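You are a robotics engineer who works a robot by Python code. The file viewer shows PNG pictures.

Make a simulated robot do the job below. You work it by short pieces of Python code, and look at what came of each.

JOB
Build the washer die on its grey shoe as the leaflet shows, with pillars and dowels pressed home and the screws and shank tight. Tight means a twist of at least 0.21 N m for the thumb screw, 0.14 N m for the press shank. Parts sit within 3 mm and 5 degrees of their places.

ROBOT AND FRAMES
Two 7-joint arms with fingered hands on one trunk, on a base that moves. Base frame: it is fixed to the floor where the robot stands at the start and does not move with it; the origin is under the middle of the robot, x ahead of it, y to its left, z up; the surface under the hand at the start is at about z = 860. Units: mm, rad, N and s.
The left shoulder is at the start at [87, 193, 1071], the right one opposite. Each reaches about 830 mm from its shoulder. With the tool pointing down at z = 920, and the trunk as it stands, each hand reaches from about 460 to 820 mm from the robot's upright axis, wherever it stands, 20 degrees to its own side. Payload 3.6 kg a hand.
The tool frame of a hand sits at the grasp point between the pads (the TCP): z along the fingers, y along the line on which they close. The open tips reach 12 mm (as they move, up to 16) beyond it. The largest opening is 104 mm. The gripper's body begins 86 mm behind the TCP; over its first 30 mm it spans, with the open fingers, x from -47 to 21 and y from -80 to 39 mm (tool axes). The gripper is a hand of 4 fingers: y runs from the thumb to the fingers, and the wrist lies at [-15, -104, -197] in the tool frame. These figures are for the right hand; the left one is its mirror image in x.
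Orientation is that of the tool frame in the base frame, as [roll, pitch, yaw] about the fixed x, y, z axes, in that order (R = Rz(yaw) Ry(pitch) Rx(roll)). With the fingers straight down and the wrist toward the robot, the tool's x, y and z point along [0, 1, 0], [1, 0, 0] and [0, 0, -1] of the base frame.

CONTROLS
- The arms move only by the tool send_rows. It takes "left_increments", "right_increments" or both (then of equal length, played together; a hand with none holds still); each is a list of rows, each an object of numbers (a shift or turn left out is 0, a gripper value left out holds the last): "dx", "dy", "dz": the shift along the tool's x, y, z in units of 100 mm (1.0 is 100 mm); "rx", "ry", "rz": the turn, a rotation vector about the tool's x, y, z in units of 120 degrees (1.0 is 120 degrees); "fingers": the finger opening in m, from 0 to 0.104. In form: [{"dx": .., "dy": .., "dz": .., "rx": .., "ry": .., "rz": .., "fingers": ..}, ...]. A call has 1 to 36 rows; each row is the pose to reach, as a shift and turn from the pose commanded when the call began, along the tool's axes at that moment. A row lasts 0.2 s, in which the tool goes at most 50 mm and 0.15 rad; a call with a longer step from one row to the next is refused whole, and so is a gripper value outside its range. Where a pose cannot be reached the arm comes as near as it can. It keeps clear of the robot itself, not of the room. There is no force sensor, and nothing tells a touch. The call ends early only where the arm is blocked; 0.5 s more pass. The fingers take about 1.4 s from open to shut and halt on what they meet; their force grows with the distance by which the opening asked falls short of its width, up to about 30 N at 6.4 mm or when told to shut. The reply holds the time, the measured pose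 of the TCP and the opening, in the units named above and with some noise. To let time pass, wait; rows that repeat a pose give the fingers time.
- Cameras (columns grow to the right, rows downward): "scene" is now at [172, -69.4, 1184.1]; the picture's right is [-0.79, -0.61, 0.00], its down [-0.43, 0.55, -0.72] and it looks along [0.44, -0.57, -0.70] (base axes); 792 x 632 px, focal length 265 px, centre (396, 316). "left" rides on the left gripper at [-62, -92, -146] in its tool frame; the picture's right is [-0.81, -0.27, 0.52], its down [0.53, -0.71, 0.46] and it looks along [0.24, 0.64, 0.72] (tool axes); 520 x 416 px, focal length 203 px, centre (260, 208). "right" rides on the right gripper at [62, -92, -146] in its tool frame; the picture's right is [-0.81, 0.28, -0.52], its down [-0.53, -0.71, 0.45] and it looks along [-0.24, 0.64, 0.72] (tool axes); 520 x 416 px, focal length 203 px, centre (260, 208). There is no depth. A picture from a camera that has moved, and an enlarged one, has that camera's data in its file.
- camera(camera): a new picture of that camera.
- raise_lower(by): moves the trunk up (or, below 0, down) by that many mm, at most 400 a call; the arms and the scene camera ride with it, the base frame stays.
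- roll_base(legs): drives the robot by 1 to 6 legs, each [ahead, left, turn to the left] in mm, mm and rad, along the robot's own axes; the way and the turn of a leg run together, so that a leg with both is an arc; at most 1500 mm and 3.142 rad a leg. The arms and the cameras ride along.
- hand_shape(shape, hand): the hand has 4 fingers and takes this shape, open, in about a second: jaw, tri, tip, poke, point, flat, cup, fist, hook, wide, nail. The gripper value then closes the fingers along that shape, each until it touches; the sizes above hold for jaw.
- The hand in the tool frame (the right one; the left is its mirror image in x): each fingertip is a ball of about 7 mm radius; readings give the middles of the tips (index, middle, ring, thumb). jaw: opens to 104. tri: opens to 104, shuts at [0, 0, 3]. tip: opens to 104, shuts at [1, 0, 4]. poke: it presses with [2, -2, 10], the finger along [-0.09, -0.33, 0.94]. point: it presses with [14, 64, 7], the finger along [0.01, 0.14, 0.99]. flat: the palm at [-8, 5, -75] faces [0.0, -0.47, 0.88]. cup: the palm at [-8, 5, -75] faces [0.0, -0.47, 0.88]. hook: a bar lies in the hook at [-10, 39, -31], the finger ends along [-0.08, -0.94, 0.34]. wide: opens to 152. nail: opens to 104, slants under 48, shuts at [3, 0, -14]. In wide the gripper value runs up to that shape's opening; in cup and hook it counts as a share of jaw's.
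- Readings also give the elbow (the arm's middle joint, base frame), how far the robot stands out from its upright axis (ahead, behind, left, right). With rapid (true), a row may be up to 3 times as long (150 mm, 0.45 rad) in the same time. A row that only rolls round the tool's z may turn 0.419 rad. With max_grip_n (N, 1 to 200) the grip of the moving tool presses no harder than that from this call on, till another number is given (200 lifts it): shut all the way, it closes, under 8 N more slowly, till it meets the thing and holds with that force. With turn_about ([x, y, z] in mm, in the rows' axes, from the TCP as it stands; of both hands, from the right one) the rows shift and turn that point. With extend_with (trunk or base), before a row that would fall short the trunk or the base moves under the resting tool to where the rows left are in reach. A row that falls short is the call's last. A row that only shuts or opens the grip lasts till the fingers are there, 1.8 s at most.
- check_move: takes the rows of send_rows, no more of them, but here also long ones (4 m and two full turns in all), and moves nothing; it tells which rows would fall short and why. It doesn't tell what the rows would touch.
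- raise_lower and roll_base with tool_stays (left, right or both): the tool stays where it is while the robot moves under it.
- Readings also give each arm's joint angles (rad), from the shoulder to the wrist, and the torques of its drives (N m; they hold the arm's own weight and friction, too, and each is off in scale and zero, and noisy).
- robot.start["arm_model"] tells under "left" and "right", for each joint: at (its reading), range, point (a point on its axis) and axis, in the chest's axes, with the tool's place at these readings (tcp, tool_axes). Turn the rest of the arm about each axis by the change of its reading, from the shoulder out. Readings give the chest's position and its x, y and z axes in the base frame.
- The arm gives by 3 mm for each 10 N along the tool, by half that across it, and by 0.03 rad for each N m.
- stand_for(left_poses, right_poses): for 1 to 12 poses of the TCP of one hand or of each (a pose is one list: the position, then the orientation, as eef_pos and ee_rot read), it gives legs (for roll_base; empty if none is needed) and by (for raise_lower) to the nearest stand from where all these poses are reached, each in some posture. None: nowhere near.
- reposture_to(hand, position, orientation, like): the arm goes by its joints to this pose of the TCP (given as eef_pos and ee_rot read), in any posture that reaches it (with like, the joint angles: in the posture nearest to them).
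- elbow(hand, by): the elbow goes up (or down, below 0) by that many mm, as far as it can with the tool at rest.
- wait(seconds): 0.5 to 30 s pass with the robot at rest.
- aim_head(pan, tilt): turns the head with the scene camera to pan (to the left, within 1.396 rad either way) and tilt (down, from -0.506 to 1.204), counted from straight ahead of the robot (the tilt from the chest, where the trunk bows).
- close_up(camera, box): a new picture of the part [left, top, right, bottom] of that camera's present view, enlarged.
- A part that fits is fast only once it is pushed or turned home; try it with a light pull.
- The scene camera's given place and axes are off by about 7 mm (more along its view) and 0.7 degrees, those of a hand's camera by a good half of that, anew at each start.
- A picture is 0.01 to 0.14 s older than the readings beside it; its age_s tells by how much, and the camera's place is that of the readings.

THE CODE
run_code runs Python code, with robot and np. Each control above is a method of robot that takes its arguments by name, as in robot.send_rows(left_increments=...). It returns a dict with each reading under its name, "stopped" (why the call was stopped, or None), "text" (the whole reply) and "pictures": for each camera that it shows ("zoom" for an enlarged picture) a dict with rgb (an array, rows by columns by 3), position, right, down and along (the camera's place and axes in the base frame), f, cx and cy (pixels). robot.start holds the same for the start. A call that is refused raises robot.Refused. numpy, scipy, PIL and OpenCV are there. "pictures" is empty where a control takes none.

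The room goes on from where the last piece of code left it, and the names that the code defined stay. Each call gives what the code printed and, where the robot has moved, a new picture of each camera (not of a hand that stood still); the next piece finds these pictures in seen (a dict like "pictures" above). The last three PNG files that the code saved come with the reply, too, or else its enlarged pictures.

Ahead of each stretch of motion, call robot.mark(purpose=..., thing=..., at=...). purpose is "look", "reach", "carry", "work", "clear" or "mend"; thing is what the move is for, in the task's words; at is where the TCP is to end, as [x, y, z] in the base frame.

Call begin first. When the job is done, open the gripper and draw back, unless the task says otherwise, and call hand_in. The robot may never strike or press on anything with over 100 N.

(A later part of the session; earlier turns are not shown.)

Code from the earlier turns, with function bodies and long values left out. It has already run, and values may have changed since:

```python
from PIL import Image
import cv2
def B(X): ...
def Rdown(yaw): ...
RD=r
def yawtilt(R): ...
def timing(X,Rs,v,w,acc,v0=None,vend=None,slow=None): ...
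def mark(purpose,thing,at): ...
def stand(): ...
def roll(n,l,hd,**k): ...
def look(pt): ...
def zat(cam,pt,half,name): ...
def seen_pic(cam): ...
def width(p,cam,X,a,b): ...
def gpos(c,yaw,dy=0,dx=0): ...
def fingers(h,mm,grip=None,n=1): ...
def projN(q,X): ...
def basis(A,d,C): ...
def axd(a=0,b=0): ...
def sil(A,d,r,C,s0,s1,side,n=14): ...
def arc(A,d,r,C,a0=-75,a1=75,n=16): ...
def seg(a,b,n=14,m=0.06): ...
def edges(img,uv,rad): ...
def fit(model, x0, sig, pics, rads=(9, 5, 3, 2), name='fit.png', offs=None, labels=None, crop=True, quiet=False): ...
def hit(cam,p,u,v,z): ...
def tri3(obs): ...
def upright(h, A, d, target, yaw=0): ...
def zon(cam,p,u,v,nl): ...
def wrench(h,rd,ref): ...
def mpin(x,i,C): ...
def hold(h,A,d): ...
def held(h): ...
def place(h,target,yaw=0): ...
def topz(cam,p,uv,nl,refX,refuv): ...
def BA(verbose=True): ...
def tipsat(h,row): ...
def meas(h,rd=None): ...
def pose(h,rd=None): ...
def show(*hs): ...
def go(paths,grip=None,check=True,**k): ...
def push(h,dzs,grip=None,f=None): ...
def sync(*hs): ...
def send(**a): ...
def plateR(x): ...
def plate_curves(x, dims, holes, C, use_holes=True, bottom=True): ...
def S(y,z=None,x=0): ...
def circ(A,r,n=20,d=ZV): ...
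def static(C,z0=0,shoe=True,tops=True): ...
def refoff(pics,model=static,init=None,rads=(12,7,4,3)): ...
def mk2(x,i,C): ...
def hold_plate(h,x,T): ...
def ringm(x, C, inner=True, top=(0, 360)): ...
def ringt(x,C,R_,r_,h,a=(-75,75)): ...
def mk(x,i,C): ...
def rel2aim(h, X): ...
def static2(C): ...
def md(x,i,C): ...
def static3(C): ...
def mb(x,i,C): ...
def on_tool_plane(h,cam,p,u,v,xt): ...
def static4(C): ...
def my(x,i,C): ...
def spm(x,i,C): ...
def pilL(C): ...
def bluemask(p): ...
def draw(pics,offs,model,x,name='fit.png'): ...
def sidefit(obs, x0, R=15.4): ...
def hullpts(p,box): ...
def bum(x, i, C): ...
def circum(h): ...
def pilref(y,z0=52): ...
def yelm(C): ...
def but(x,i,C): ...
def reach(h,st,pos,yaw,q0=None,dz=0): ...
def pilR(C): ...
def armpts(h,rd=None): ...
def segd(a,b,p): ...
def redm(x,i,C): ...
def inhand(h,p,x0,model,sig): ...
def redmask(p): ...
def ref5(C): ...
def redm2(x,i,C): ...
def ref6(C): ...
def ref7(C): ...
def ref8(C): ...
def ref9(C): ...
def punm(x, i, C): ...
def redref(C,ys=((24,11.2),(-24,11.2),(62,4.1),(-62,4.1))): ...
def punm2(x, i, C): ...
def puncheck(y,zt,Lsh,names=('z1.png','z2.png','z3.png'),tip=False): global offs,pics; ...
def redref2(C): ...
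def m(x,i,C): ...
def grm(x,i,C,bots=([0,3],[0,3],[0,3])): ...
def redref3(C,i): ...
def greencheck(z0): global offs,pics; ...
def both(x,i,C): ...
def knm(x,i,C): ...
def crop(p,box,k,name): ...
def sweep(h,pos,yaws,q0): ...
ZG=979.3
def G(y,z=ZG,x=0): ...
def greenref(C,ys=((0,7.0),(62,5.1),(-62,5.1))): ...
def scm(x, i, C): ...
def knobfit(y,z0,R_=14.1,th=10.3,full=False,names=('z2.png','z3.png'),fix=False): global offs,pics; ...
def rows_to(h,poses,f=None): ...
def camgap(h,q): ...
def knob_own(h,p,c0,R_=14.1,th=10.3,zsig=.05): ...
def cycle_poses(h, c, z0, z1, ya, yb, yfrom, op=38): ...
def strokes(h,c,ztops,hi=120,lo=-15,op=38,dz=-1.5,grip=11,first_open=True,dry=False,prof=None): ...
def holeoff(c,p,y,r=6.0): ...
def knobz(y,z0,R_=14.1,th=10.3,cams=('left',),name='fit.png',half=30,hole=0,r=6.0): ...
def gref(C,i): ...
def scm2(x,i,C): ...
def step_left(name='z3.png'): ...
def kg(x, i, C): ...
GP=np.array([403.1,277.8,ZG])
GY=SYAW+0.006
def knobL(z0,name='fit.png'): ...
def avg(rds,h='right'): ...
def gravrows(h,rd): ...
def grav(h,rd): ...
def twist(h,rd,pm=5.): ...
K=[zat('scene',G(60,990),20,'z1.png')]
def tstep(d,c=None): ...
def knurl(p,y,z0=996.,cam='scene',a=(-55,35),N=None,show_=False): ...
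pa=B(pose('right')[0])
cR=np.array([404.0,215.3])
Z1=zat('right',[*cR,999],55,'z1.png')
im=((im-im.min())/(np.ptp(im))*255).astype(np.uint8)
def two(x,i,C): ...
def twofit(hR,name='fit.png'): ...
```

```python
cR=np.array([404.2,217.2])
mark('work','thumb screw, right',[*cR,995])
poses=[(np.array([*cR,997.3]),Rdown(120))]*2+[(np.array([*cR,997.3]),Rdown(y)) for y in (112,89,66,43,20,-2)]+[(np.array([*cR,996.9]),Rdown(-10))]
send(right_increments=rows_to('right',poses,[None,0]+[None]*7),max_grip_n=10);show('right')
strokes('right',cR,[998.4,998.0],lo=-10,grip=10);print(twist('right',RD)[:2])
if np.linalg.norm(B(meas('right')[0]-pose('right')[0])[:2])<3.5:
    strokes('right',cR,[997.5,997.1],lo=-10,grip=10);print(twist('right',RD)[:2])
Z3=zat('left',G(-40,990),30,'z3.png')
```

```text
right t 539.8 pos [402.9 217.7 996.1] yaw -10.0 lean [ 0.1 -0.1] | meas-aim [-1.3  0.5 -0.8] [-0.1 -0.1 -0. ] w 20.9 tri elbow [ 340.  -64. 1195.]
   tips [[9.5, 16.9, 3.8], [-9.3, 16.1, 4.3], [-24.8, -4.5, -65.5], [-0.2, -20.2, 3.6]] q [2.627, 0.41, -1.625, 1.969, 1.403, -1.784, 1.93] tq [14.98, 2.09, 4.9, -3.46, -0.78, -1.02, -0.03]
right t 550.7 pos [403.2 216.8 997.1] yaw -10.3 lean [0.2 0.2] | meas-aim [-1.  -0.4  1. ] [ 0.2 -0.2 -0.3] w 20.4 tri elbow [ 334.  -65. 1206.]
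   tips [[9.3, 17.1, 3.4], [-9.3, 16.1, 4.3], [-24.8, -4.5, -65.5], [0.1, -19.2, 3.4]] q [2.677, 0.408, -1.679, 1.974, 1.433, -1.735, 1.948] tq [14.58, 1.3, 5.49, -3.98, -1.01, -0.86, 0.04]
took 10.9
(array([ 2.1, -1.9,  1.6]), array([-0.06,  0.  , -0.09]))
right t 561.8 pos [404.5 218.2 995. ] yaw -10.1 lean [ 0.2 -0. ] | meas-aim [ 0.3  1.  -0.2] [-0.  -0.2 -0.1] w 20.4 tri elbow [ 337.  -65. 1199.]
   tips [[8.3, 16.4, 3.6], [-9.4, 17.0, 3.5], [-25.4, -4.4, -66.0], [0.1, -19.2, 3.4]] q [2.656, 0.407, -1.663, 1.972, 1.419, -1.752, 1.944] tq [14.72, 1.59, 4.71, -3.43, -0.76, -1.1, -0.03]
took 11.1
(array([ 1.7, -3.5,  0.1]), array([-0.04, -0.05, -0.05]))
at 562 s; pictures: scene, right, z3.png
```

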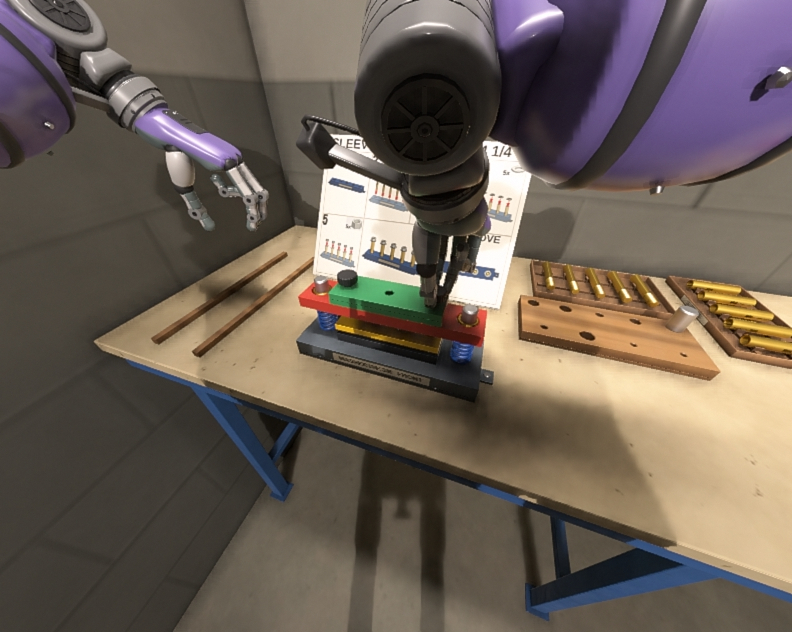

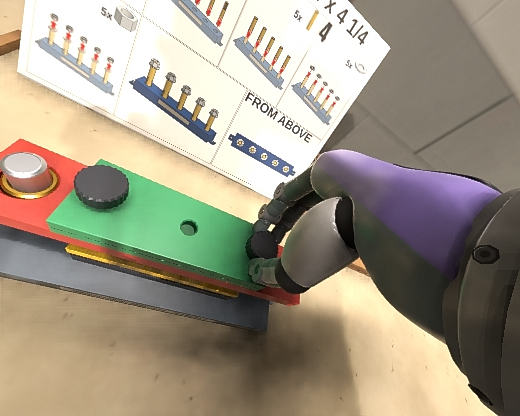

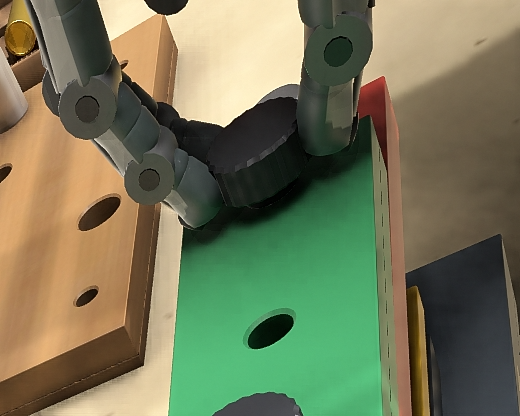

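```python
def rollback(c,to=120,op=40):
    p0,R0=pose('right');y0=yawtilt(R0)[0];D=to-y0;n=int(np.ceil((D-16)/23.9));ys=y0+np.cumsum([8]+[(D-16)/n]*n+[8])
    poses=[(B(p0),R0)]+[(np.array(c),Rdown(y)) for y in ys]
    send(right_increments=rows_to('right',poses,[op]+[None]*len(ys)));show('right')
rollback([*cR,994.6])
Z1=zat('right',[*cR,996],55,'z1.png');xo=knob_own('right',Z1,[*cR,996.4]);x=twofit(17.4,'z3.png')
```

```text
right t 564.9 pos [403.8 217.1 995. ] yaw 120.3 lean [-0.   0.4] | meas-aim [-0.4 -0.1  0.4] [0.4 0.  0.3] w 39.4 tri elbow [ 361. -119. 1102.]
   tips [[8.2, 27.3, 3.5], [-8.1, 26.5, 4.0], [-25.5, -6.9, -55.1], [-0.3, -28.0, 3.1]] q [2.272, 0.602, -1.319, 1.564, 2.131, -1.424, -0.803] tq [16.63, -0.46, 6.57, -1.2, 0.41, 0.33, 0.07]
knob [404.8 219.9 996.4] in tool [-2.2  1.9 -1.4] vs aim [405.2 220.  996. ]
[402.05 278.88 980.94   0.    17.13  17.38   0.     0.     0.22   0.    -0.59] right above left 0.24
at 565 s; pictures: scene, right, fit.png, z2.png, z3.png
```

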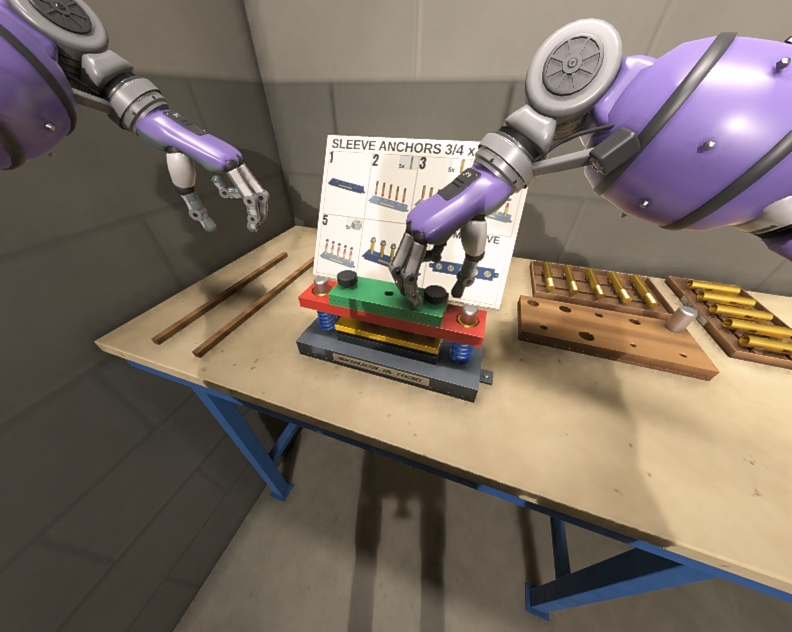

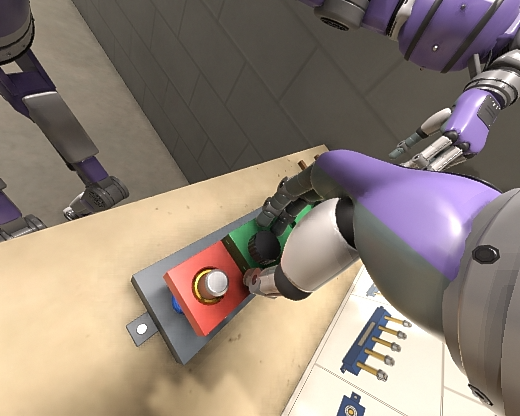

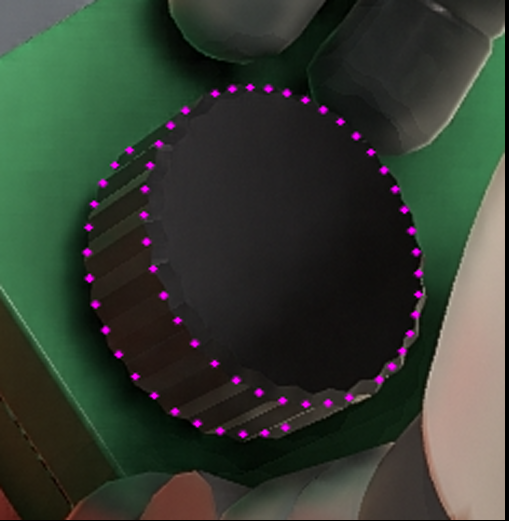

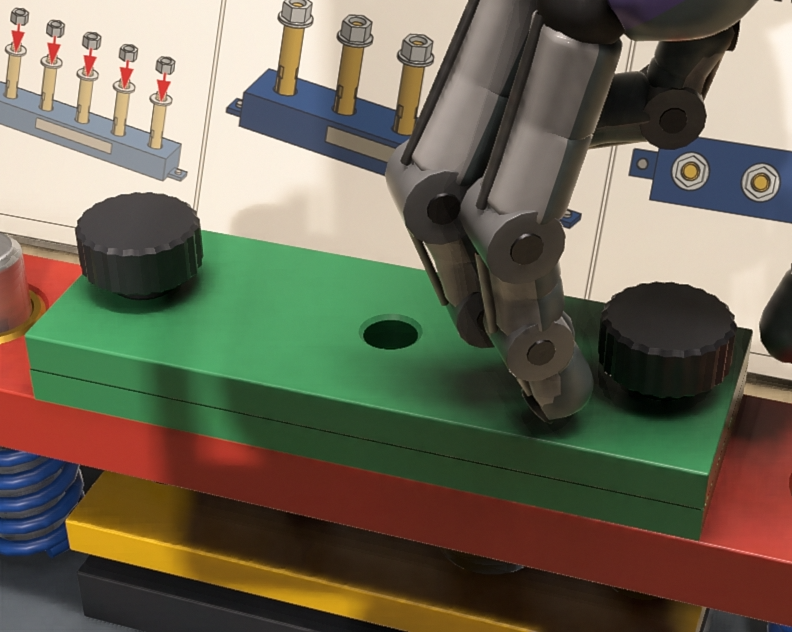

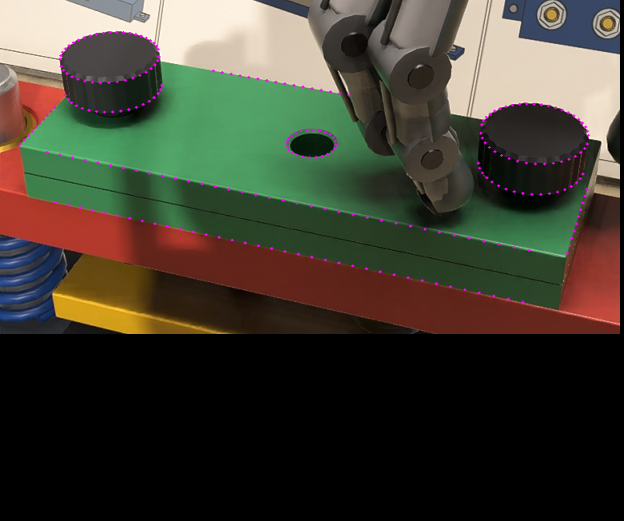

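```python
c=np.array([405.0,219.8,993.8])
mark('work','thumb screw, right, tighten',c)
send(right_increments=rows_to('right',[(c,Rdown(120))]*2,[None,0]),max_grip_n=12);show('right');print(twist('right',RD)[:2])
K2=[zat('scene',G(-60,990),20,'z2.png')];ph=[knurl(K2[-1],-62,N=24,a=(-35,55))];print(ph[-1])
def stalled(): 
    return RD['right_fingertips'][3][0]<-2.2 or twist('right',RD)[1][2]<-0.2 or np.linalg.norm(B(meas('right')[0]-pose('right')[0])[:2])>3.2
for k in range(5):
    p,R=pose('right');y=yawtilt(R)[0];u=(120-(y-21))/130;cc=c*(1-u)+np.array([403.8,218.3,993.5])*u
    send(right_increments=rows_to('right',[(cc,Rdown(y-7)),(cc,Rdown(y-14)),(cc,Rdown(y-21))]))
    pm,Rm=meas('right');K2.append(zat('scene',G(-60,990),20,'z2.png'))
    print('yaw',round(y-21),'lag %.2f'%(yawtilt(Rm)[0]-(y-21)),'off',np.round(B(pm)-cc,1),twist('right',RD)[:2],RD['right_gripper_width'],[RD['right_fingertips'][i][:2] for i in (0,1,3)])
    if stalled(): break
im=np.vstack([knurl(k_,-62,a=(-55,55))[1] for k_ in K2]);im=((im-im.min())/(np.ptp(im))*255).astype(np.uint8);Image.fromarray(cv2.resize(im,None,fx=5,fy=5)).save('z1.png')
```

```text
right t 566.4 pos [404.4 220.  994.3] yaw 120.3 lean [-0.   0.4] | meas-aim [-0.6  0.2  0.5] [0.4 0.  0.3] w 20.4 tri elbow [ 359. -115. 1104.]
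   tips [[9.1, 15.3, 4.0], [-8.5, 14.9, 2.6], [-24.5, -7.0, -57.2], [-0.3, -20.2, 3.5]] q [2.274, 0.592, -1.319, 1.555, 2.126, -1.424, -0.798] tq [16.1, 0.51, 6.73, -0.96, 0.37, 0.27, -0.04]
(array([ 0.4, -0.7, -0.2]), array([0.04, 0.  , 0.07]))
[np.float64(-6.6), np.float64(-1.3)]
yaw 99 lag -0.21 off [-0.3  0.2  0.7] (array([-0.9, -0.6, -0.1]), array([ 0.01, -0.02,  0.03])) 17.8 [[9.5, 15.3], [-9.4, 15.2], [-1.1, -20.3]]
yaw 78 lag -0.01 off [ 0.3 -0.   0.1] (array([-2.4,  0.2, -0.4]), array([ 0.05, -0.06,  0.02])) 17.9 [[9.2, 16.7], [-9.4, 15.2], [-1.1, -20.3]]
yaw 57 lag -0.21 off [ 0.7 -0.3 -0.1] (array([-3.1,  0.8, -0.2]), array([ 0.01, -0.07, -0.04])) 17.9 [[9.0, 14.5], [-9.4, 15.2], [-1.1, -20.3]]
yaw 36 lag -0.12 off [ 0.1 -2.   0.6] (array([-2.4,  1.6,  1.8]), array([-0.02, -0.1 , -0.04])) 17.5 [[8.7, 14.5], [-9.5, 14.8], [-1.1, -20.3]]
yaw 15 lag 0.14 off [ 1.5 -2.2  0.7] (array([-0.8,  2.9,  0.4]), array([-0.07,  0.04, -0.13])) 17.9 [[10.0, 15.1], [-7.9, 13.9], [0.5, -19.7]]
at 571 s; pictures: scene, right, z2.png, z1.png
```

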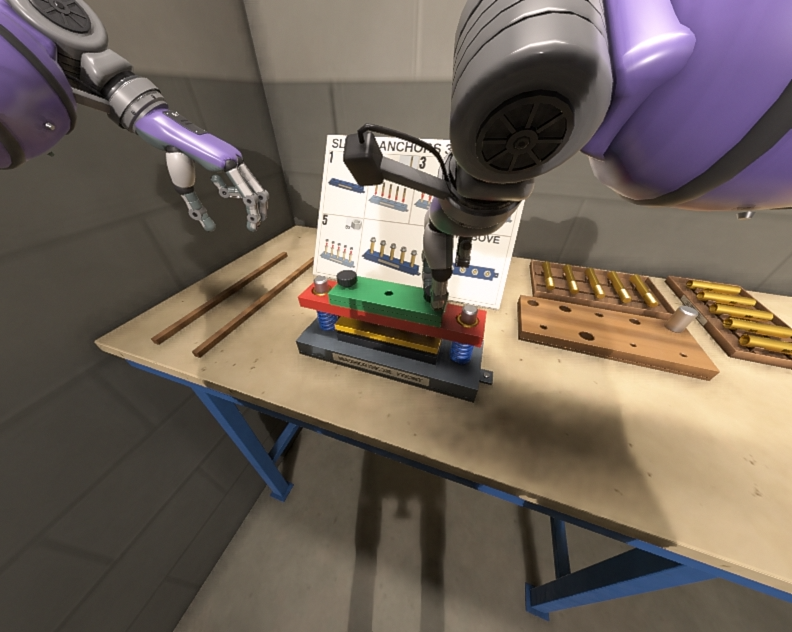

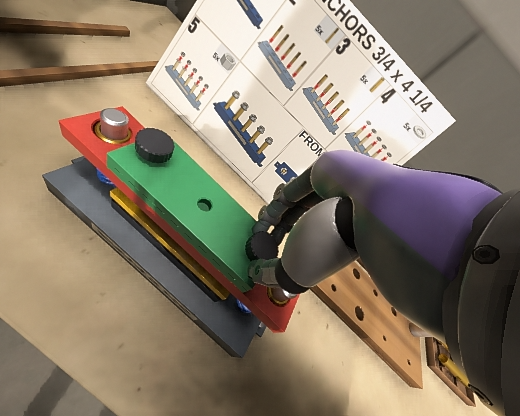

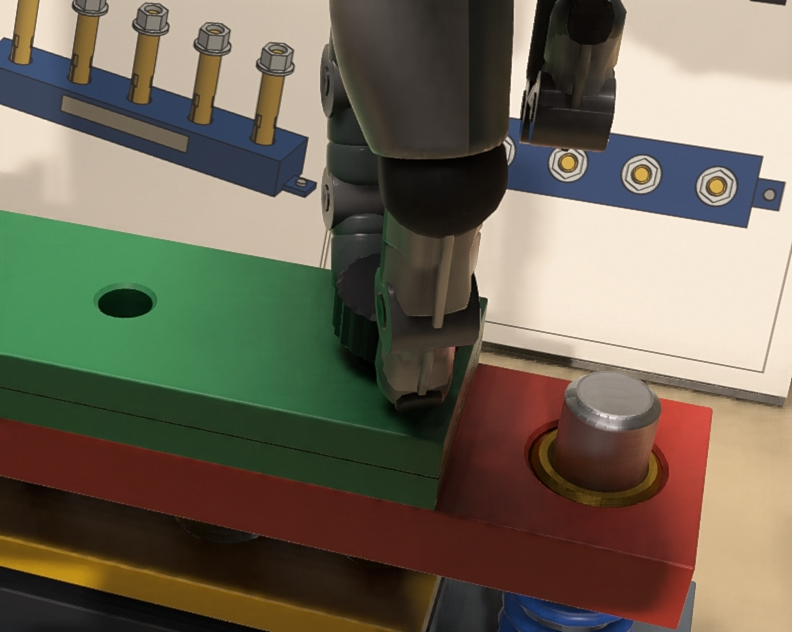

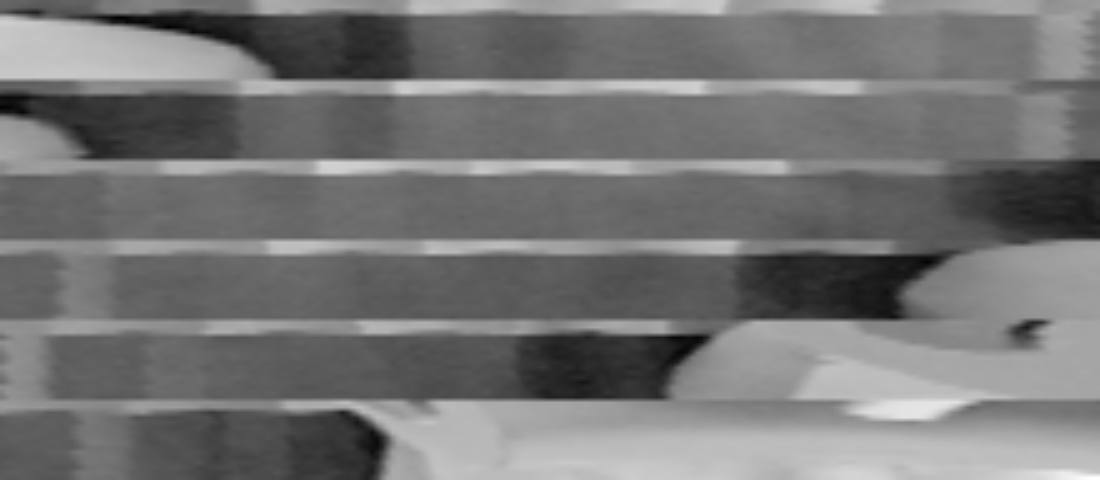

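```python
for k in range(2):
    tstep(12,np.array([404.2,217.6,993.5]))
    if stalled(): break
Z1=zat('right',[*cR,996],55,'z1.png')
```

```text
yaw 3 lag 0.11 off [ 0.8 -1.6  0.2] (array([-0.5,  3.1, -0.2]), array([-0.03,  0.05, -0.09])) 18.0 [[10.0, 15.1], [-7.9, 13.9], [0.5, -19.7]]
yaw -9 lag 0.07 off [ 0.4 -1.9  0.2] (array([-0. ,  3.1, -0.1]), array([-0.02,  0.06, -0.08])) 18.0 [[10.0, 15.1], [-7.9, 13.9], [0.5, -19.7]]
at 573 s; pictures: scene, right, z1.png
```

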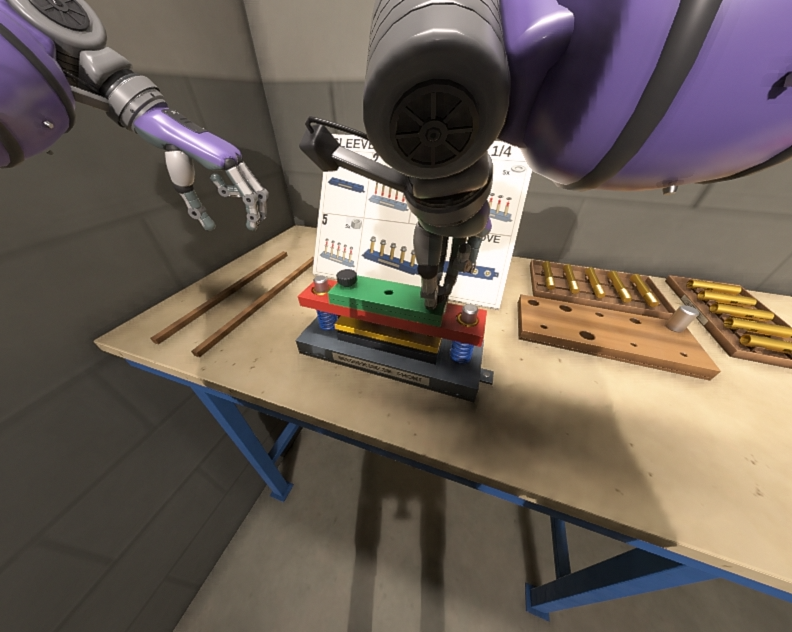

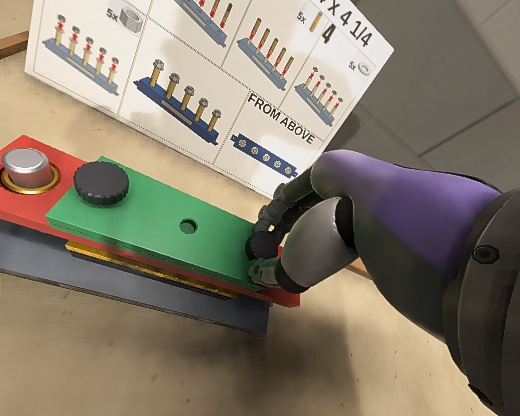

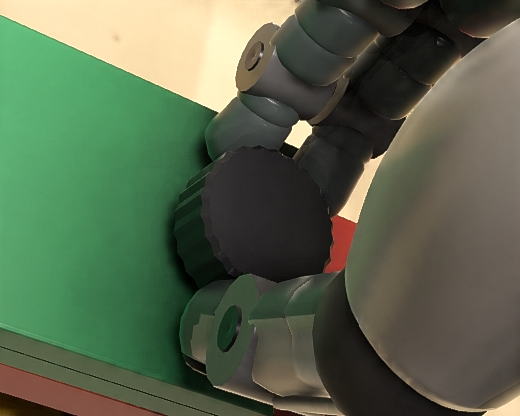

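```python
rollback([404.8,218.6,993.5])
Z1=zat('right',[*cR,996],55,'z1.png');xo=knob_own('right',Z1,[*cR,996.0]);x=twofit(16.9,'z3.png')
```

```text
right t 576.0 pos [404.1 218.  994.5] yaw 120.1 lean [0.1 0.4] | meas-aim [-0.7 -0.6  1. ] [ 0.4 -0.1  0.1] w 38.0 tri elbow [ 358. -117. 1103.]
   tips [[8.8, 27.1, 4.6], [-9.0, 27.1, 4.5], [-24.5, -7.0, -55.1], [-0.1, -27.3, 2.9]] q [2.299, 0.597, -1.335, 1.557, 2.142, -1.417, -0.801] tq [16.09, -0.48, 6.63, -1.23, 0.59, 0.35, -0.02]
knob [404.2 218.6 996. ] in tool [-0.4  0.4 -1.5] vs aim [404.9 219.2 995. ]
[401.98 279.   980.93   0.    17.03  16.99   0.     0.     0.4    0.02  -0.49] right above left -0.03
at 576 s; pictures: scene, right, fit.png, z2.png, z3.png
```

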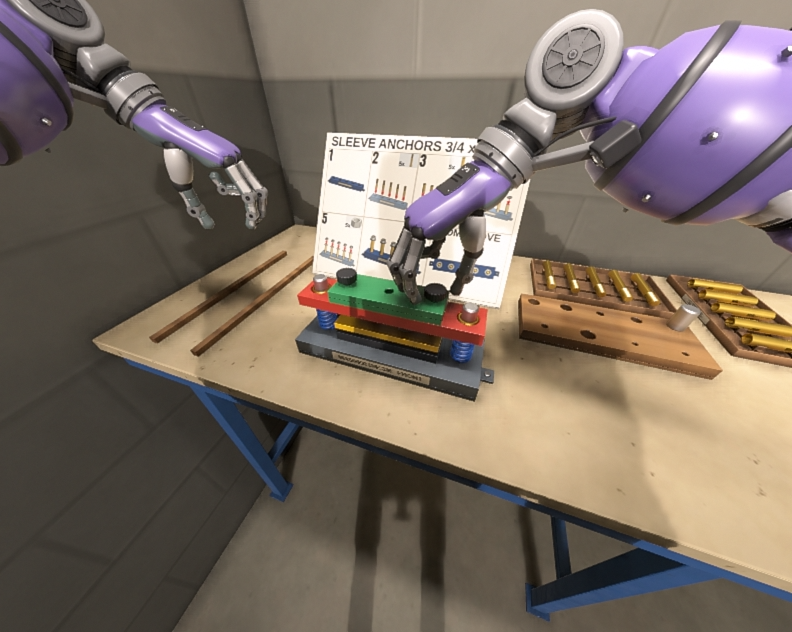

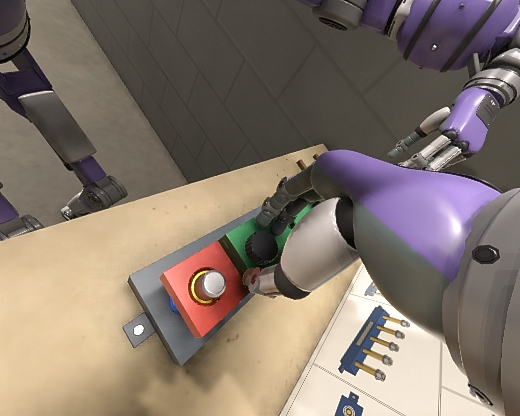

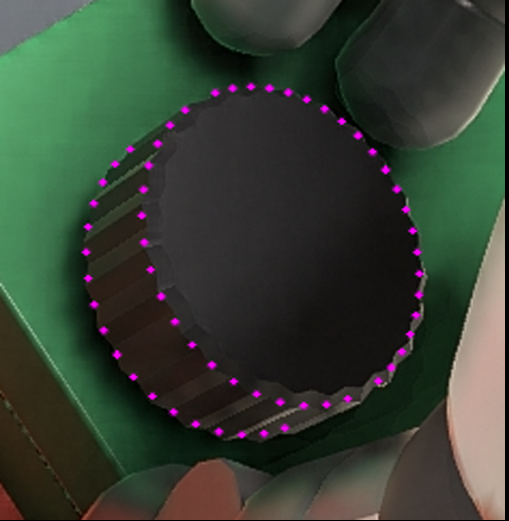

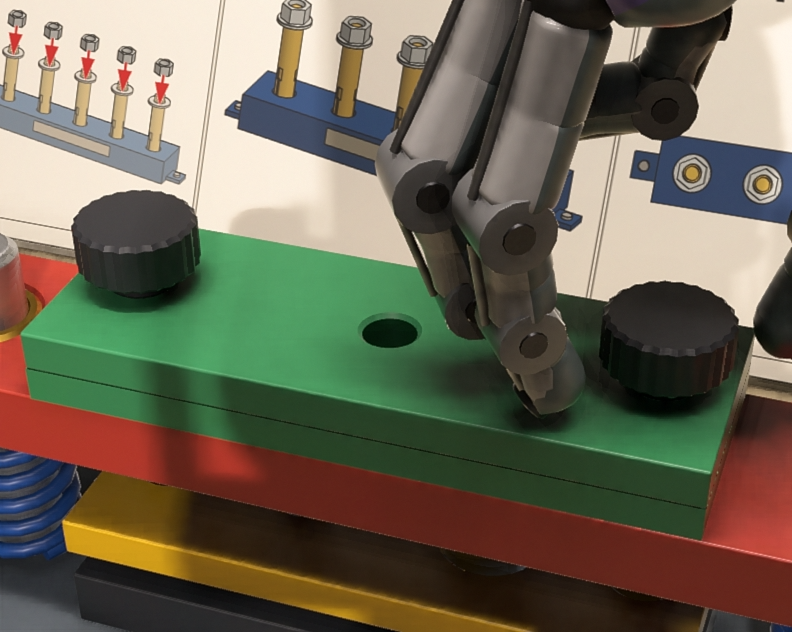

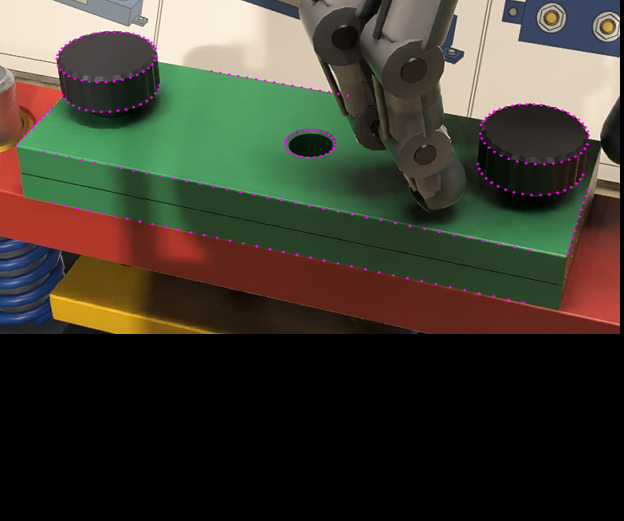

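```python
fingers('right',0,grip=18);print(twist('right',RD)[:2])
K2=[zat('scene',G(-60,990),20,'z2.png')]
for k in range(6):
    tstep(10);K2.append(zat('scene',G(-60,990),20,'z2.png'))
    if stalled(): break
im=np.vstack([knurl(k_,-62,a=(-55,55))[1] for k_ in K2]);im=((im-im.min())/(np.ptp(im))*255).astype(np.uint8);Image.fromarray(cv2.resize(im,None,fx=5,fy=5)).save('z1.png')
Z1=zat('right',[*cR,996],55,'z3.png')
```

```text
right t 577.5 pos [403.9 218.4 994.1] yaw 120.0 lean [-0.   0.3] | meas-aim [-0.9 -0.2  0.6] [0.3 0.  0. ] w 17.2 tri elbow [ 358. -117. 1103.]
   tips [[10.2, 15.8, 4.8], [-8.9, 14.7, 3.5], [-24.6, -7.4, -59.9], [0.4, -18.9, 3.4]] q [2.299, 0.595, -1.335, 1.555, 2.143, -1.419, -0.801] tq [16.57, 0.63, 6.56, -1.46, 0.23, 0.28, -0.03]
(array([ 1.3, -0.9,  0. ]), array([0.02, 0.04, 0.06]))
yaw 110 lag 0.31 off [-0.9 -0.6  0.5] (array([ 0.7, -2.4,  0.6]), array([-0.  ,  0.02,  0.07])) 17.3 [[10.2, 15.8], [-8.9, 14.7], [-0.8, -18.6]]
yaw 100 lag 0.16 off [-0.6 -0.4  0.5] (array([-0. ,  0.2, -0.5]), array([ 0.01, -0.07, -0.08])) 17.5 [[8.7, 16.0], [-10.0, 15.1], [-1.2, -20.3]]
yaw 90 lag 0.25 off [-0.6 -0.4  0.5] (array([-0.3,  0.2,  0.3]), array([0.05, 0.04, 0.07])) 17.5 [[8.7, 16.0], [-10.8, 14.2], [-1.2, -20.3]]
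yaw 80 lag -0.12 off [ 0.1 -0.3  0.9] (array([-0.1,  0.6, -0.4]), array([ 0.04, -0.06, -0.02])) 17.5 [[8.7, 16.0], [-10.8, 14.2], [-1.2, -20.3]]
yaw 70 lag 0.03 off [ 0.5 -0.6  0.9] (array([-0.4, -0.1,  0.5]), array([-0.04, -0.03, -0.02])) 17.8 [[8.7, 16.0], [-9.8, 14.3], [0.2, -19.9]]
yaw 60 lag -0.00 off [ 0.3 -0.9  0.8] (array([-0.4,  0.2, -0.3]), array([ 0.  , -0.09, -0.07])) 17.8 [[8.7, 16.0], [-9.8, 14.3], [0.2, -19.9]]
at 582 s; pictures: scene, right, z2.png, z1.png, z3.png
```

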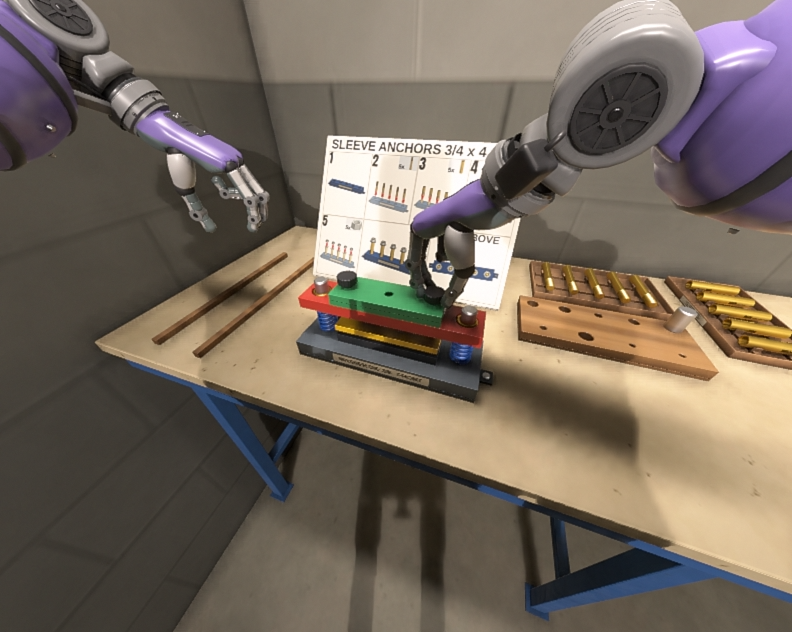

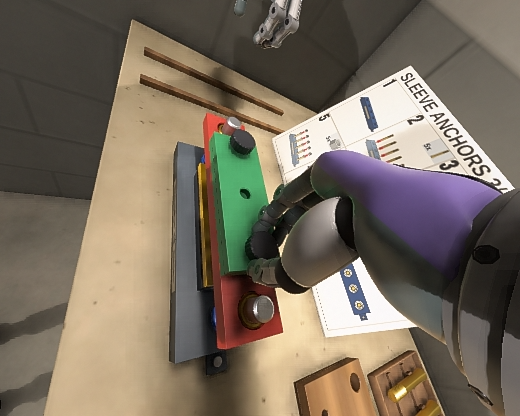

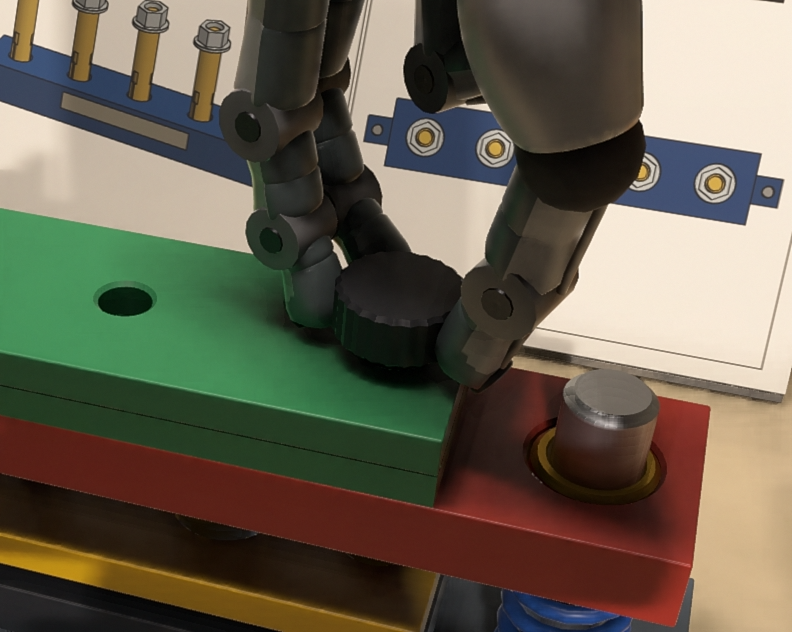

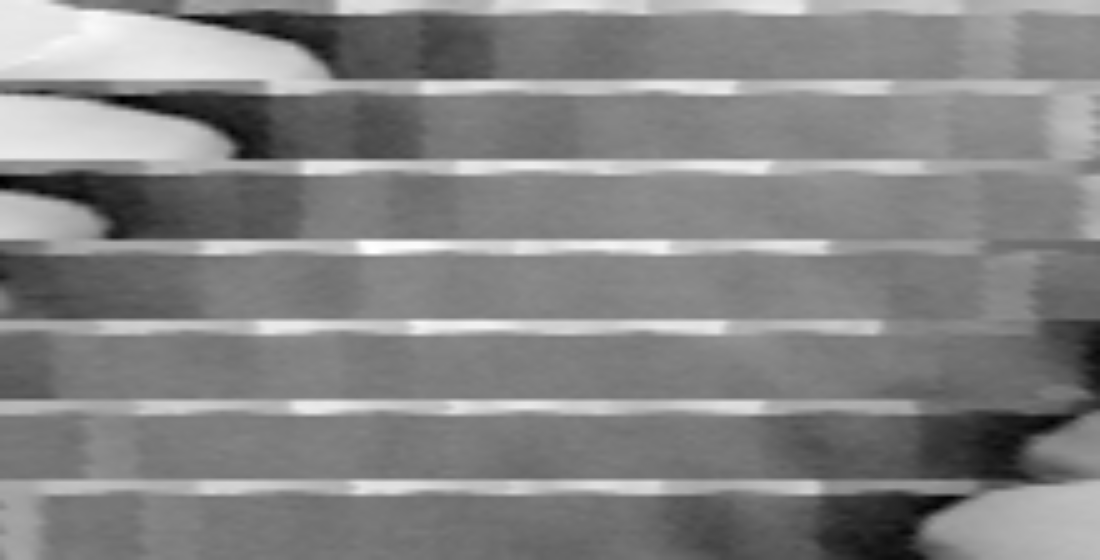

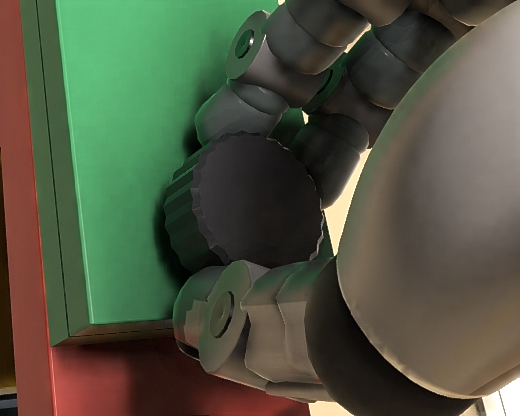

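```python
import inspect
show('right')
cR=np.array([404.8,218.6,993.5])
mark('work','right thumb screw',cR)
print(np.round(B(pose('right')[0]),1))
for k in range(7):
    if yawtilt(pose('right')[1])[0]<-5: break
    tstep(10)
    if stalled(): print('stalled');break
```

```text
right t 582.5 pos [405.1 217.7 994.3] yaw 60.0 lean [-0.2  0.3] | meas-aim [ 0.3 -0.9  0.8] [ 0.3  0.2 -0. ] w 17.8 tri elbow [ 334. -164. 1148.]
   tips [[8.7, 16.0, 5.5], [-9.8, 14.3, 3.2], [-24.9, -3.9, -66.8], [0.2, -19.9, 3.5]] q [2.506, 0.749, -1.559, 2.005, 1.571, -1.117, 0.562] tq [14.53, -0.75, 6.41, -2.21, -0.31, 0.55, 0.04]
[404.8 218.6 993.5]
yaw 50 lag -0.03 off [ 0.6 -0.2  1.5] (array([-1.1,  0.6,  0.6]), array([ 0.03, -0.08, -0.09])) 17.0 [[9.8, 15.4], [-9.2, 14.8], [-1.2, -20.9]]
yaw 40 lag -0.11 off [ 0.5 -0.2  1.5] (array([-1. ,  2.5, -0. ]), array([-0.04, -0.1 , -0.13])) 16.9 [[8.6, 15.0], [-9.4, 13.6], [-1.2, -20.9]]
yaw 30 lag 0.09 off [ 0.4 -0.5  1.6] (array([-1.7,  2.8,  0.5]), array([-0.05, -0.14, -0.17])) 15.8 [[10.7, 15.2], [-9.0, 15.4], [-1.2, -20.9]]
yaw 20 lag -0.11 off [ 0.2 -1.5 -0.1] (array([-1. ,  2.7,  0.6]), array([-0.01, -0.11, -0.04])) 15.8 [[10.7, 15.2], [-9.0, 15.4], [-0.2, -19.7]]
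yaw 10 lag 0.04 off [ 0.1 -1.7 -0.2] (array([1.1, 3.8, 0.1]), array([-0.03,  0.05, -0.09])) 15.8 [[10.7, 15.2], [-8.8, 13.7], [-0.2, -19.7]]
yaw 0 lag 0.29 off [-0.  -1.8 -0.2] (array([1. , 3.5, 0.5]), array([-0.07,  0.03, -0.17])) 15.8 [[10.7, 15.2], [-8.8, 13.7], [-0.2, -19.7]]
yaw -10 lag 0.15 off [-0.3 -1.8  0. ] (array([1.2, 3.5, 2.1]), array([-0.03,  0.13, -0.03])) 15.5 [[9.0, 14.6], [-8.9, 15.1], [-0.2, -19.7]]
at 588 s; pictures: scene, right
```

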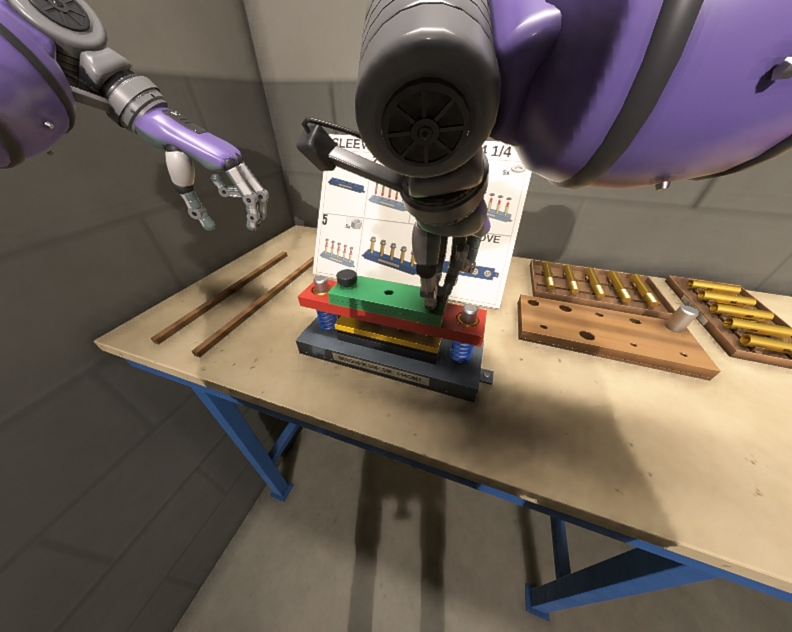

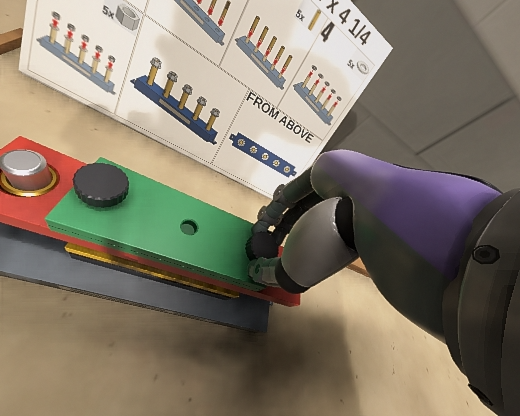

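```python
z1=zat('scene',[404,250,985],60,'z1.png')
z2=zat('right',[404,219,990],50,'z2.png')
z3=zat('left',[404,250,990],40,'z3.png')
```

```text
at 588 s; pictures: z1.png, z2.png, z3.png
```

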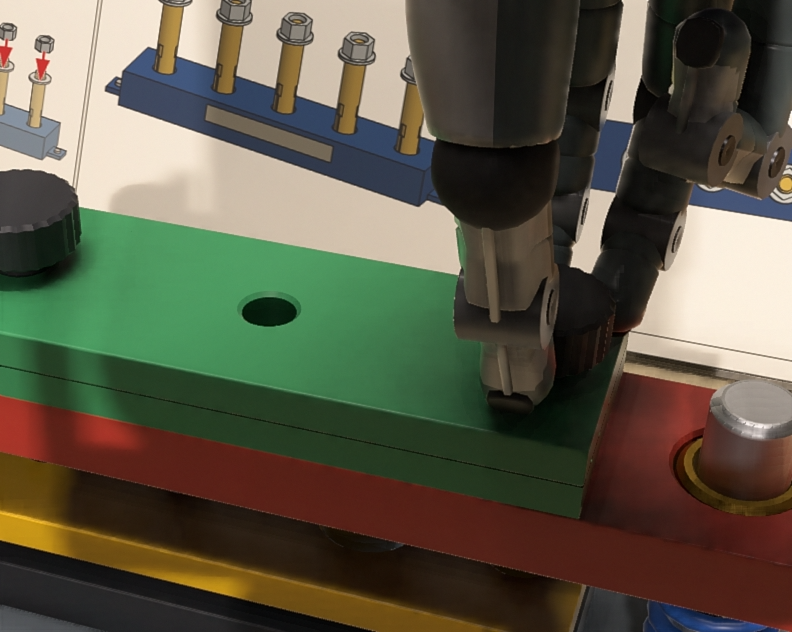

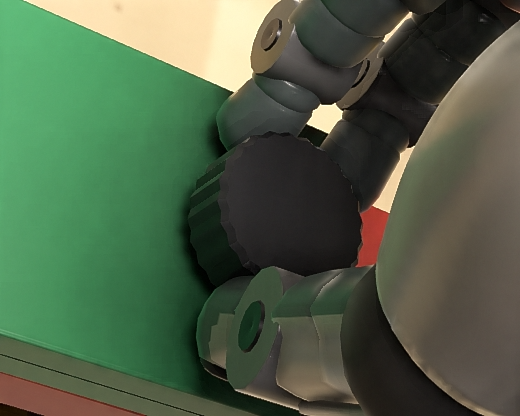

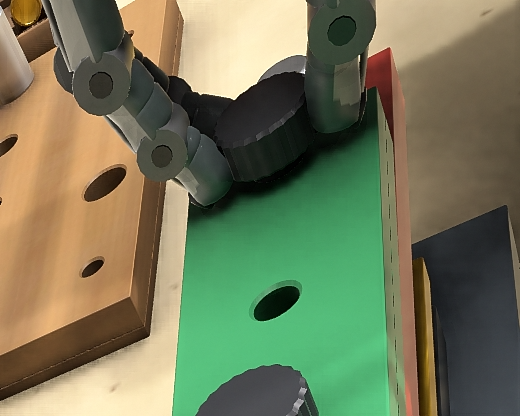

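```python
cR=np.array([404.8,218.3,993.5])
rollback(cR)
x=twofit(16.7)
zr=zat('right',[404.8,218,992],40,'z1.png')
kn=knob_own('right',zr,[404.8,218.3,996])
```

```text
right t 591.3 pos [405.1 218.1 994.3] yaw 120.2 lean [0.3 0.1] | meas-aim [ 0.3 -0.2  0.8] [ 0.1 -0.3  0.2] w 39.3 tri elbow [ 357. -117. 1106.]
   tips [[9.4, 26.6, 3.7], [-9.0, 27.9, 4.8], [-25.1, -6.3, -56.5], [-0.4, -28.3, 3.4]] q [2.297, 0.597, -1.356, 1.555, 2.143, -1.408, -0.813] tq [16.77, -0.7, 6.6, -1.17, 0.41, 0.4, 0.05]
[402.21 279.31 980.66   0.01  17.04  16.54   0.     0.     0.37   0.03  -0.49] right above left -0.5
knob [405.2 217.1 996. ] in tool [ 0.4 -0.8 -1.7] vs aim [404.9 217.4 995.2]
at 591 s; pictures: scene, right, z2.png, z1.png, fit.png
```

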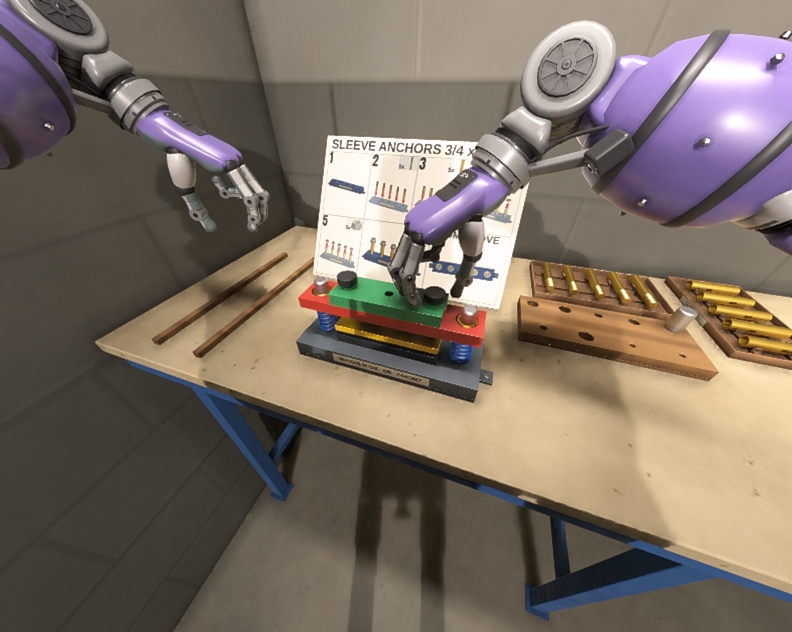

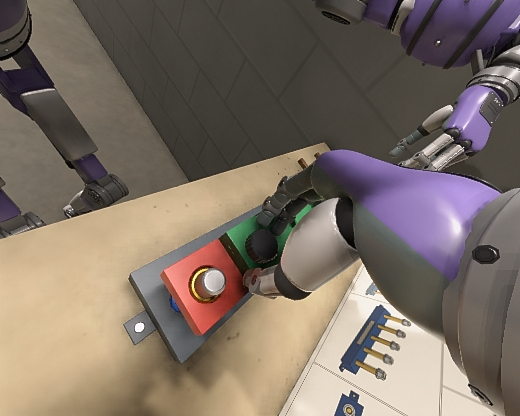

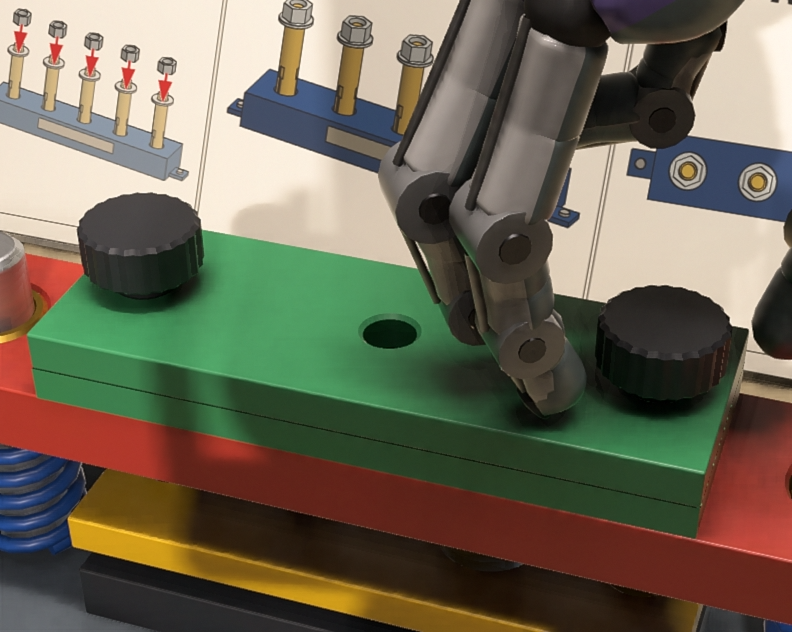

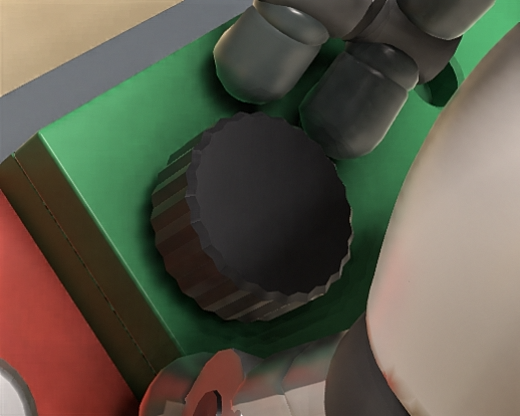

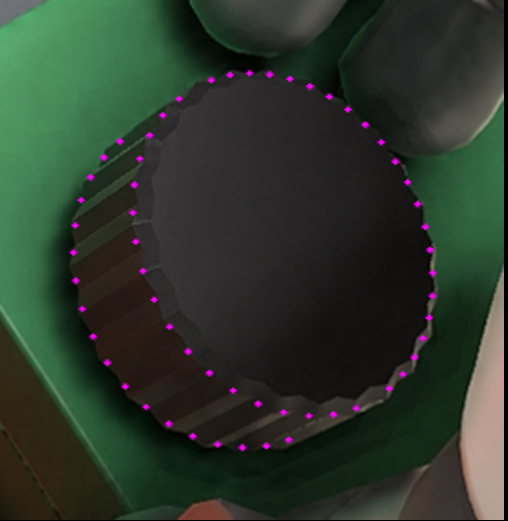

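```python
cR=np.array([404.8,217.8,993.5])
def kn_(): 
    Z=zat('scene',G(-62,990),22,'z1.png');return knurl(Z,-62,N=24)
print('free',kn_())
send(right_increments=rows_to('right',[(cR,Rdown(120))],[0]),max_grip_n=18);show('right')
print('gripped',kn_())
for k in range(3):
    tstep(5,cR);print('   knurl',kn_())
    if stalled(): print('stalled');break
```

```text
free [np.float64(-1.6), np.float64(0.2)]
right t 593.0 pos [405.2 217.8 994. ] yaw 120.0 lean [0.2 0.1] | meas-aim [ 0.4 -0.   0.5] [ 0.1 -0.2 -0. ] w 20.3 tri elbow [ 358. -115. 1107.]
   tips [[9.2, 17.5, 4.6], [-9.1, 15.8, 3.2], [-25.3, -6.9, -60.5], [0.5, -16.9, 2.9]] q [2.297, 0.597, -1.358, 1.555, 2.142, -1.407, -0.812] tq [16.82, -0.07, 7.35, -0.87, 0.68, 0.56, 0.02]
gripped [np.float64(-2.0), np.float64(0.2)]
yaw 115 lag 0.18 off [ 0.6 -0.3 -0.1] (array([ 0.2, -1.6,  0.1]), array([ 0.01, -0.07, -0.1 ])) 19.4 [[9.2, 17.5], [-9.7, 15.3], [-1.8, -16.8]]
   knurl [np.float64(-1.9), np.float64(1.4)]
yaw 110 lag 0.14 off [ 0.6 -0.5  0. ] (array([0.4, 0.1, 2.3]), array([-0.  ,  0.06,  0.06])) 19.5 [[8.4, 18.3], [-9.7, 15.3], [-0.6, -16.6]]
   knurl [np.float64(6.4), np.float64(-6.3)]
yaw 105 lag 0.32 off [ 0.8 -0.6  0.3] (array([0.2, 0.3, 4.9]), array([ 0.01, -0.02, -0.07])) 19.4 [[8.4, 18.3], [-9.7, 15.3], [-0.6, -16.6]]
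   knurl [np.float64(0.9), np.float64(3.1)]
at 596 s; pictures: scene, right, z1.png
```

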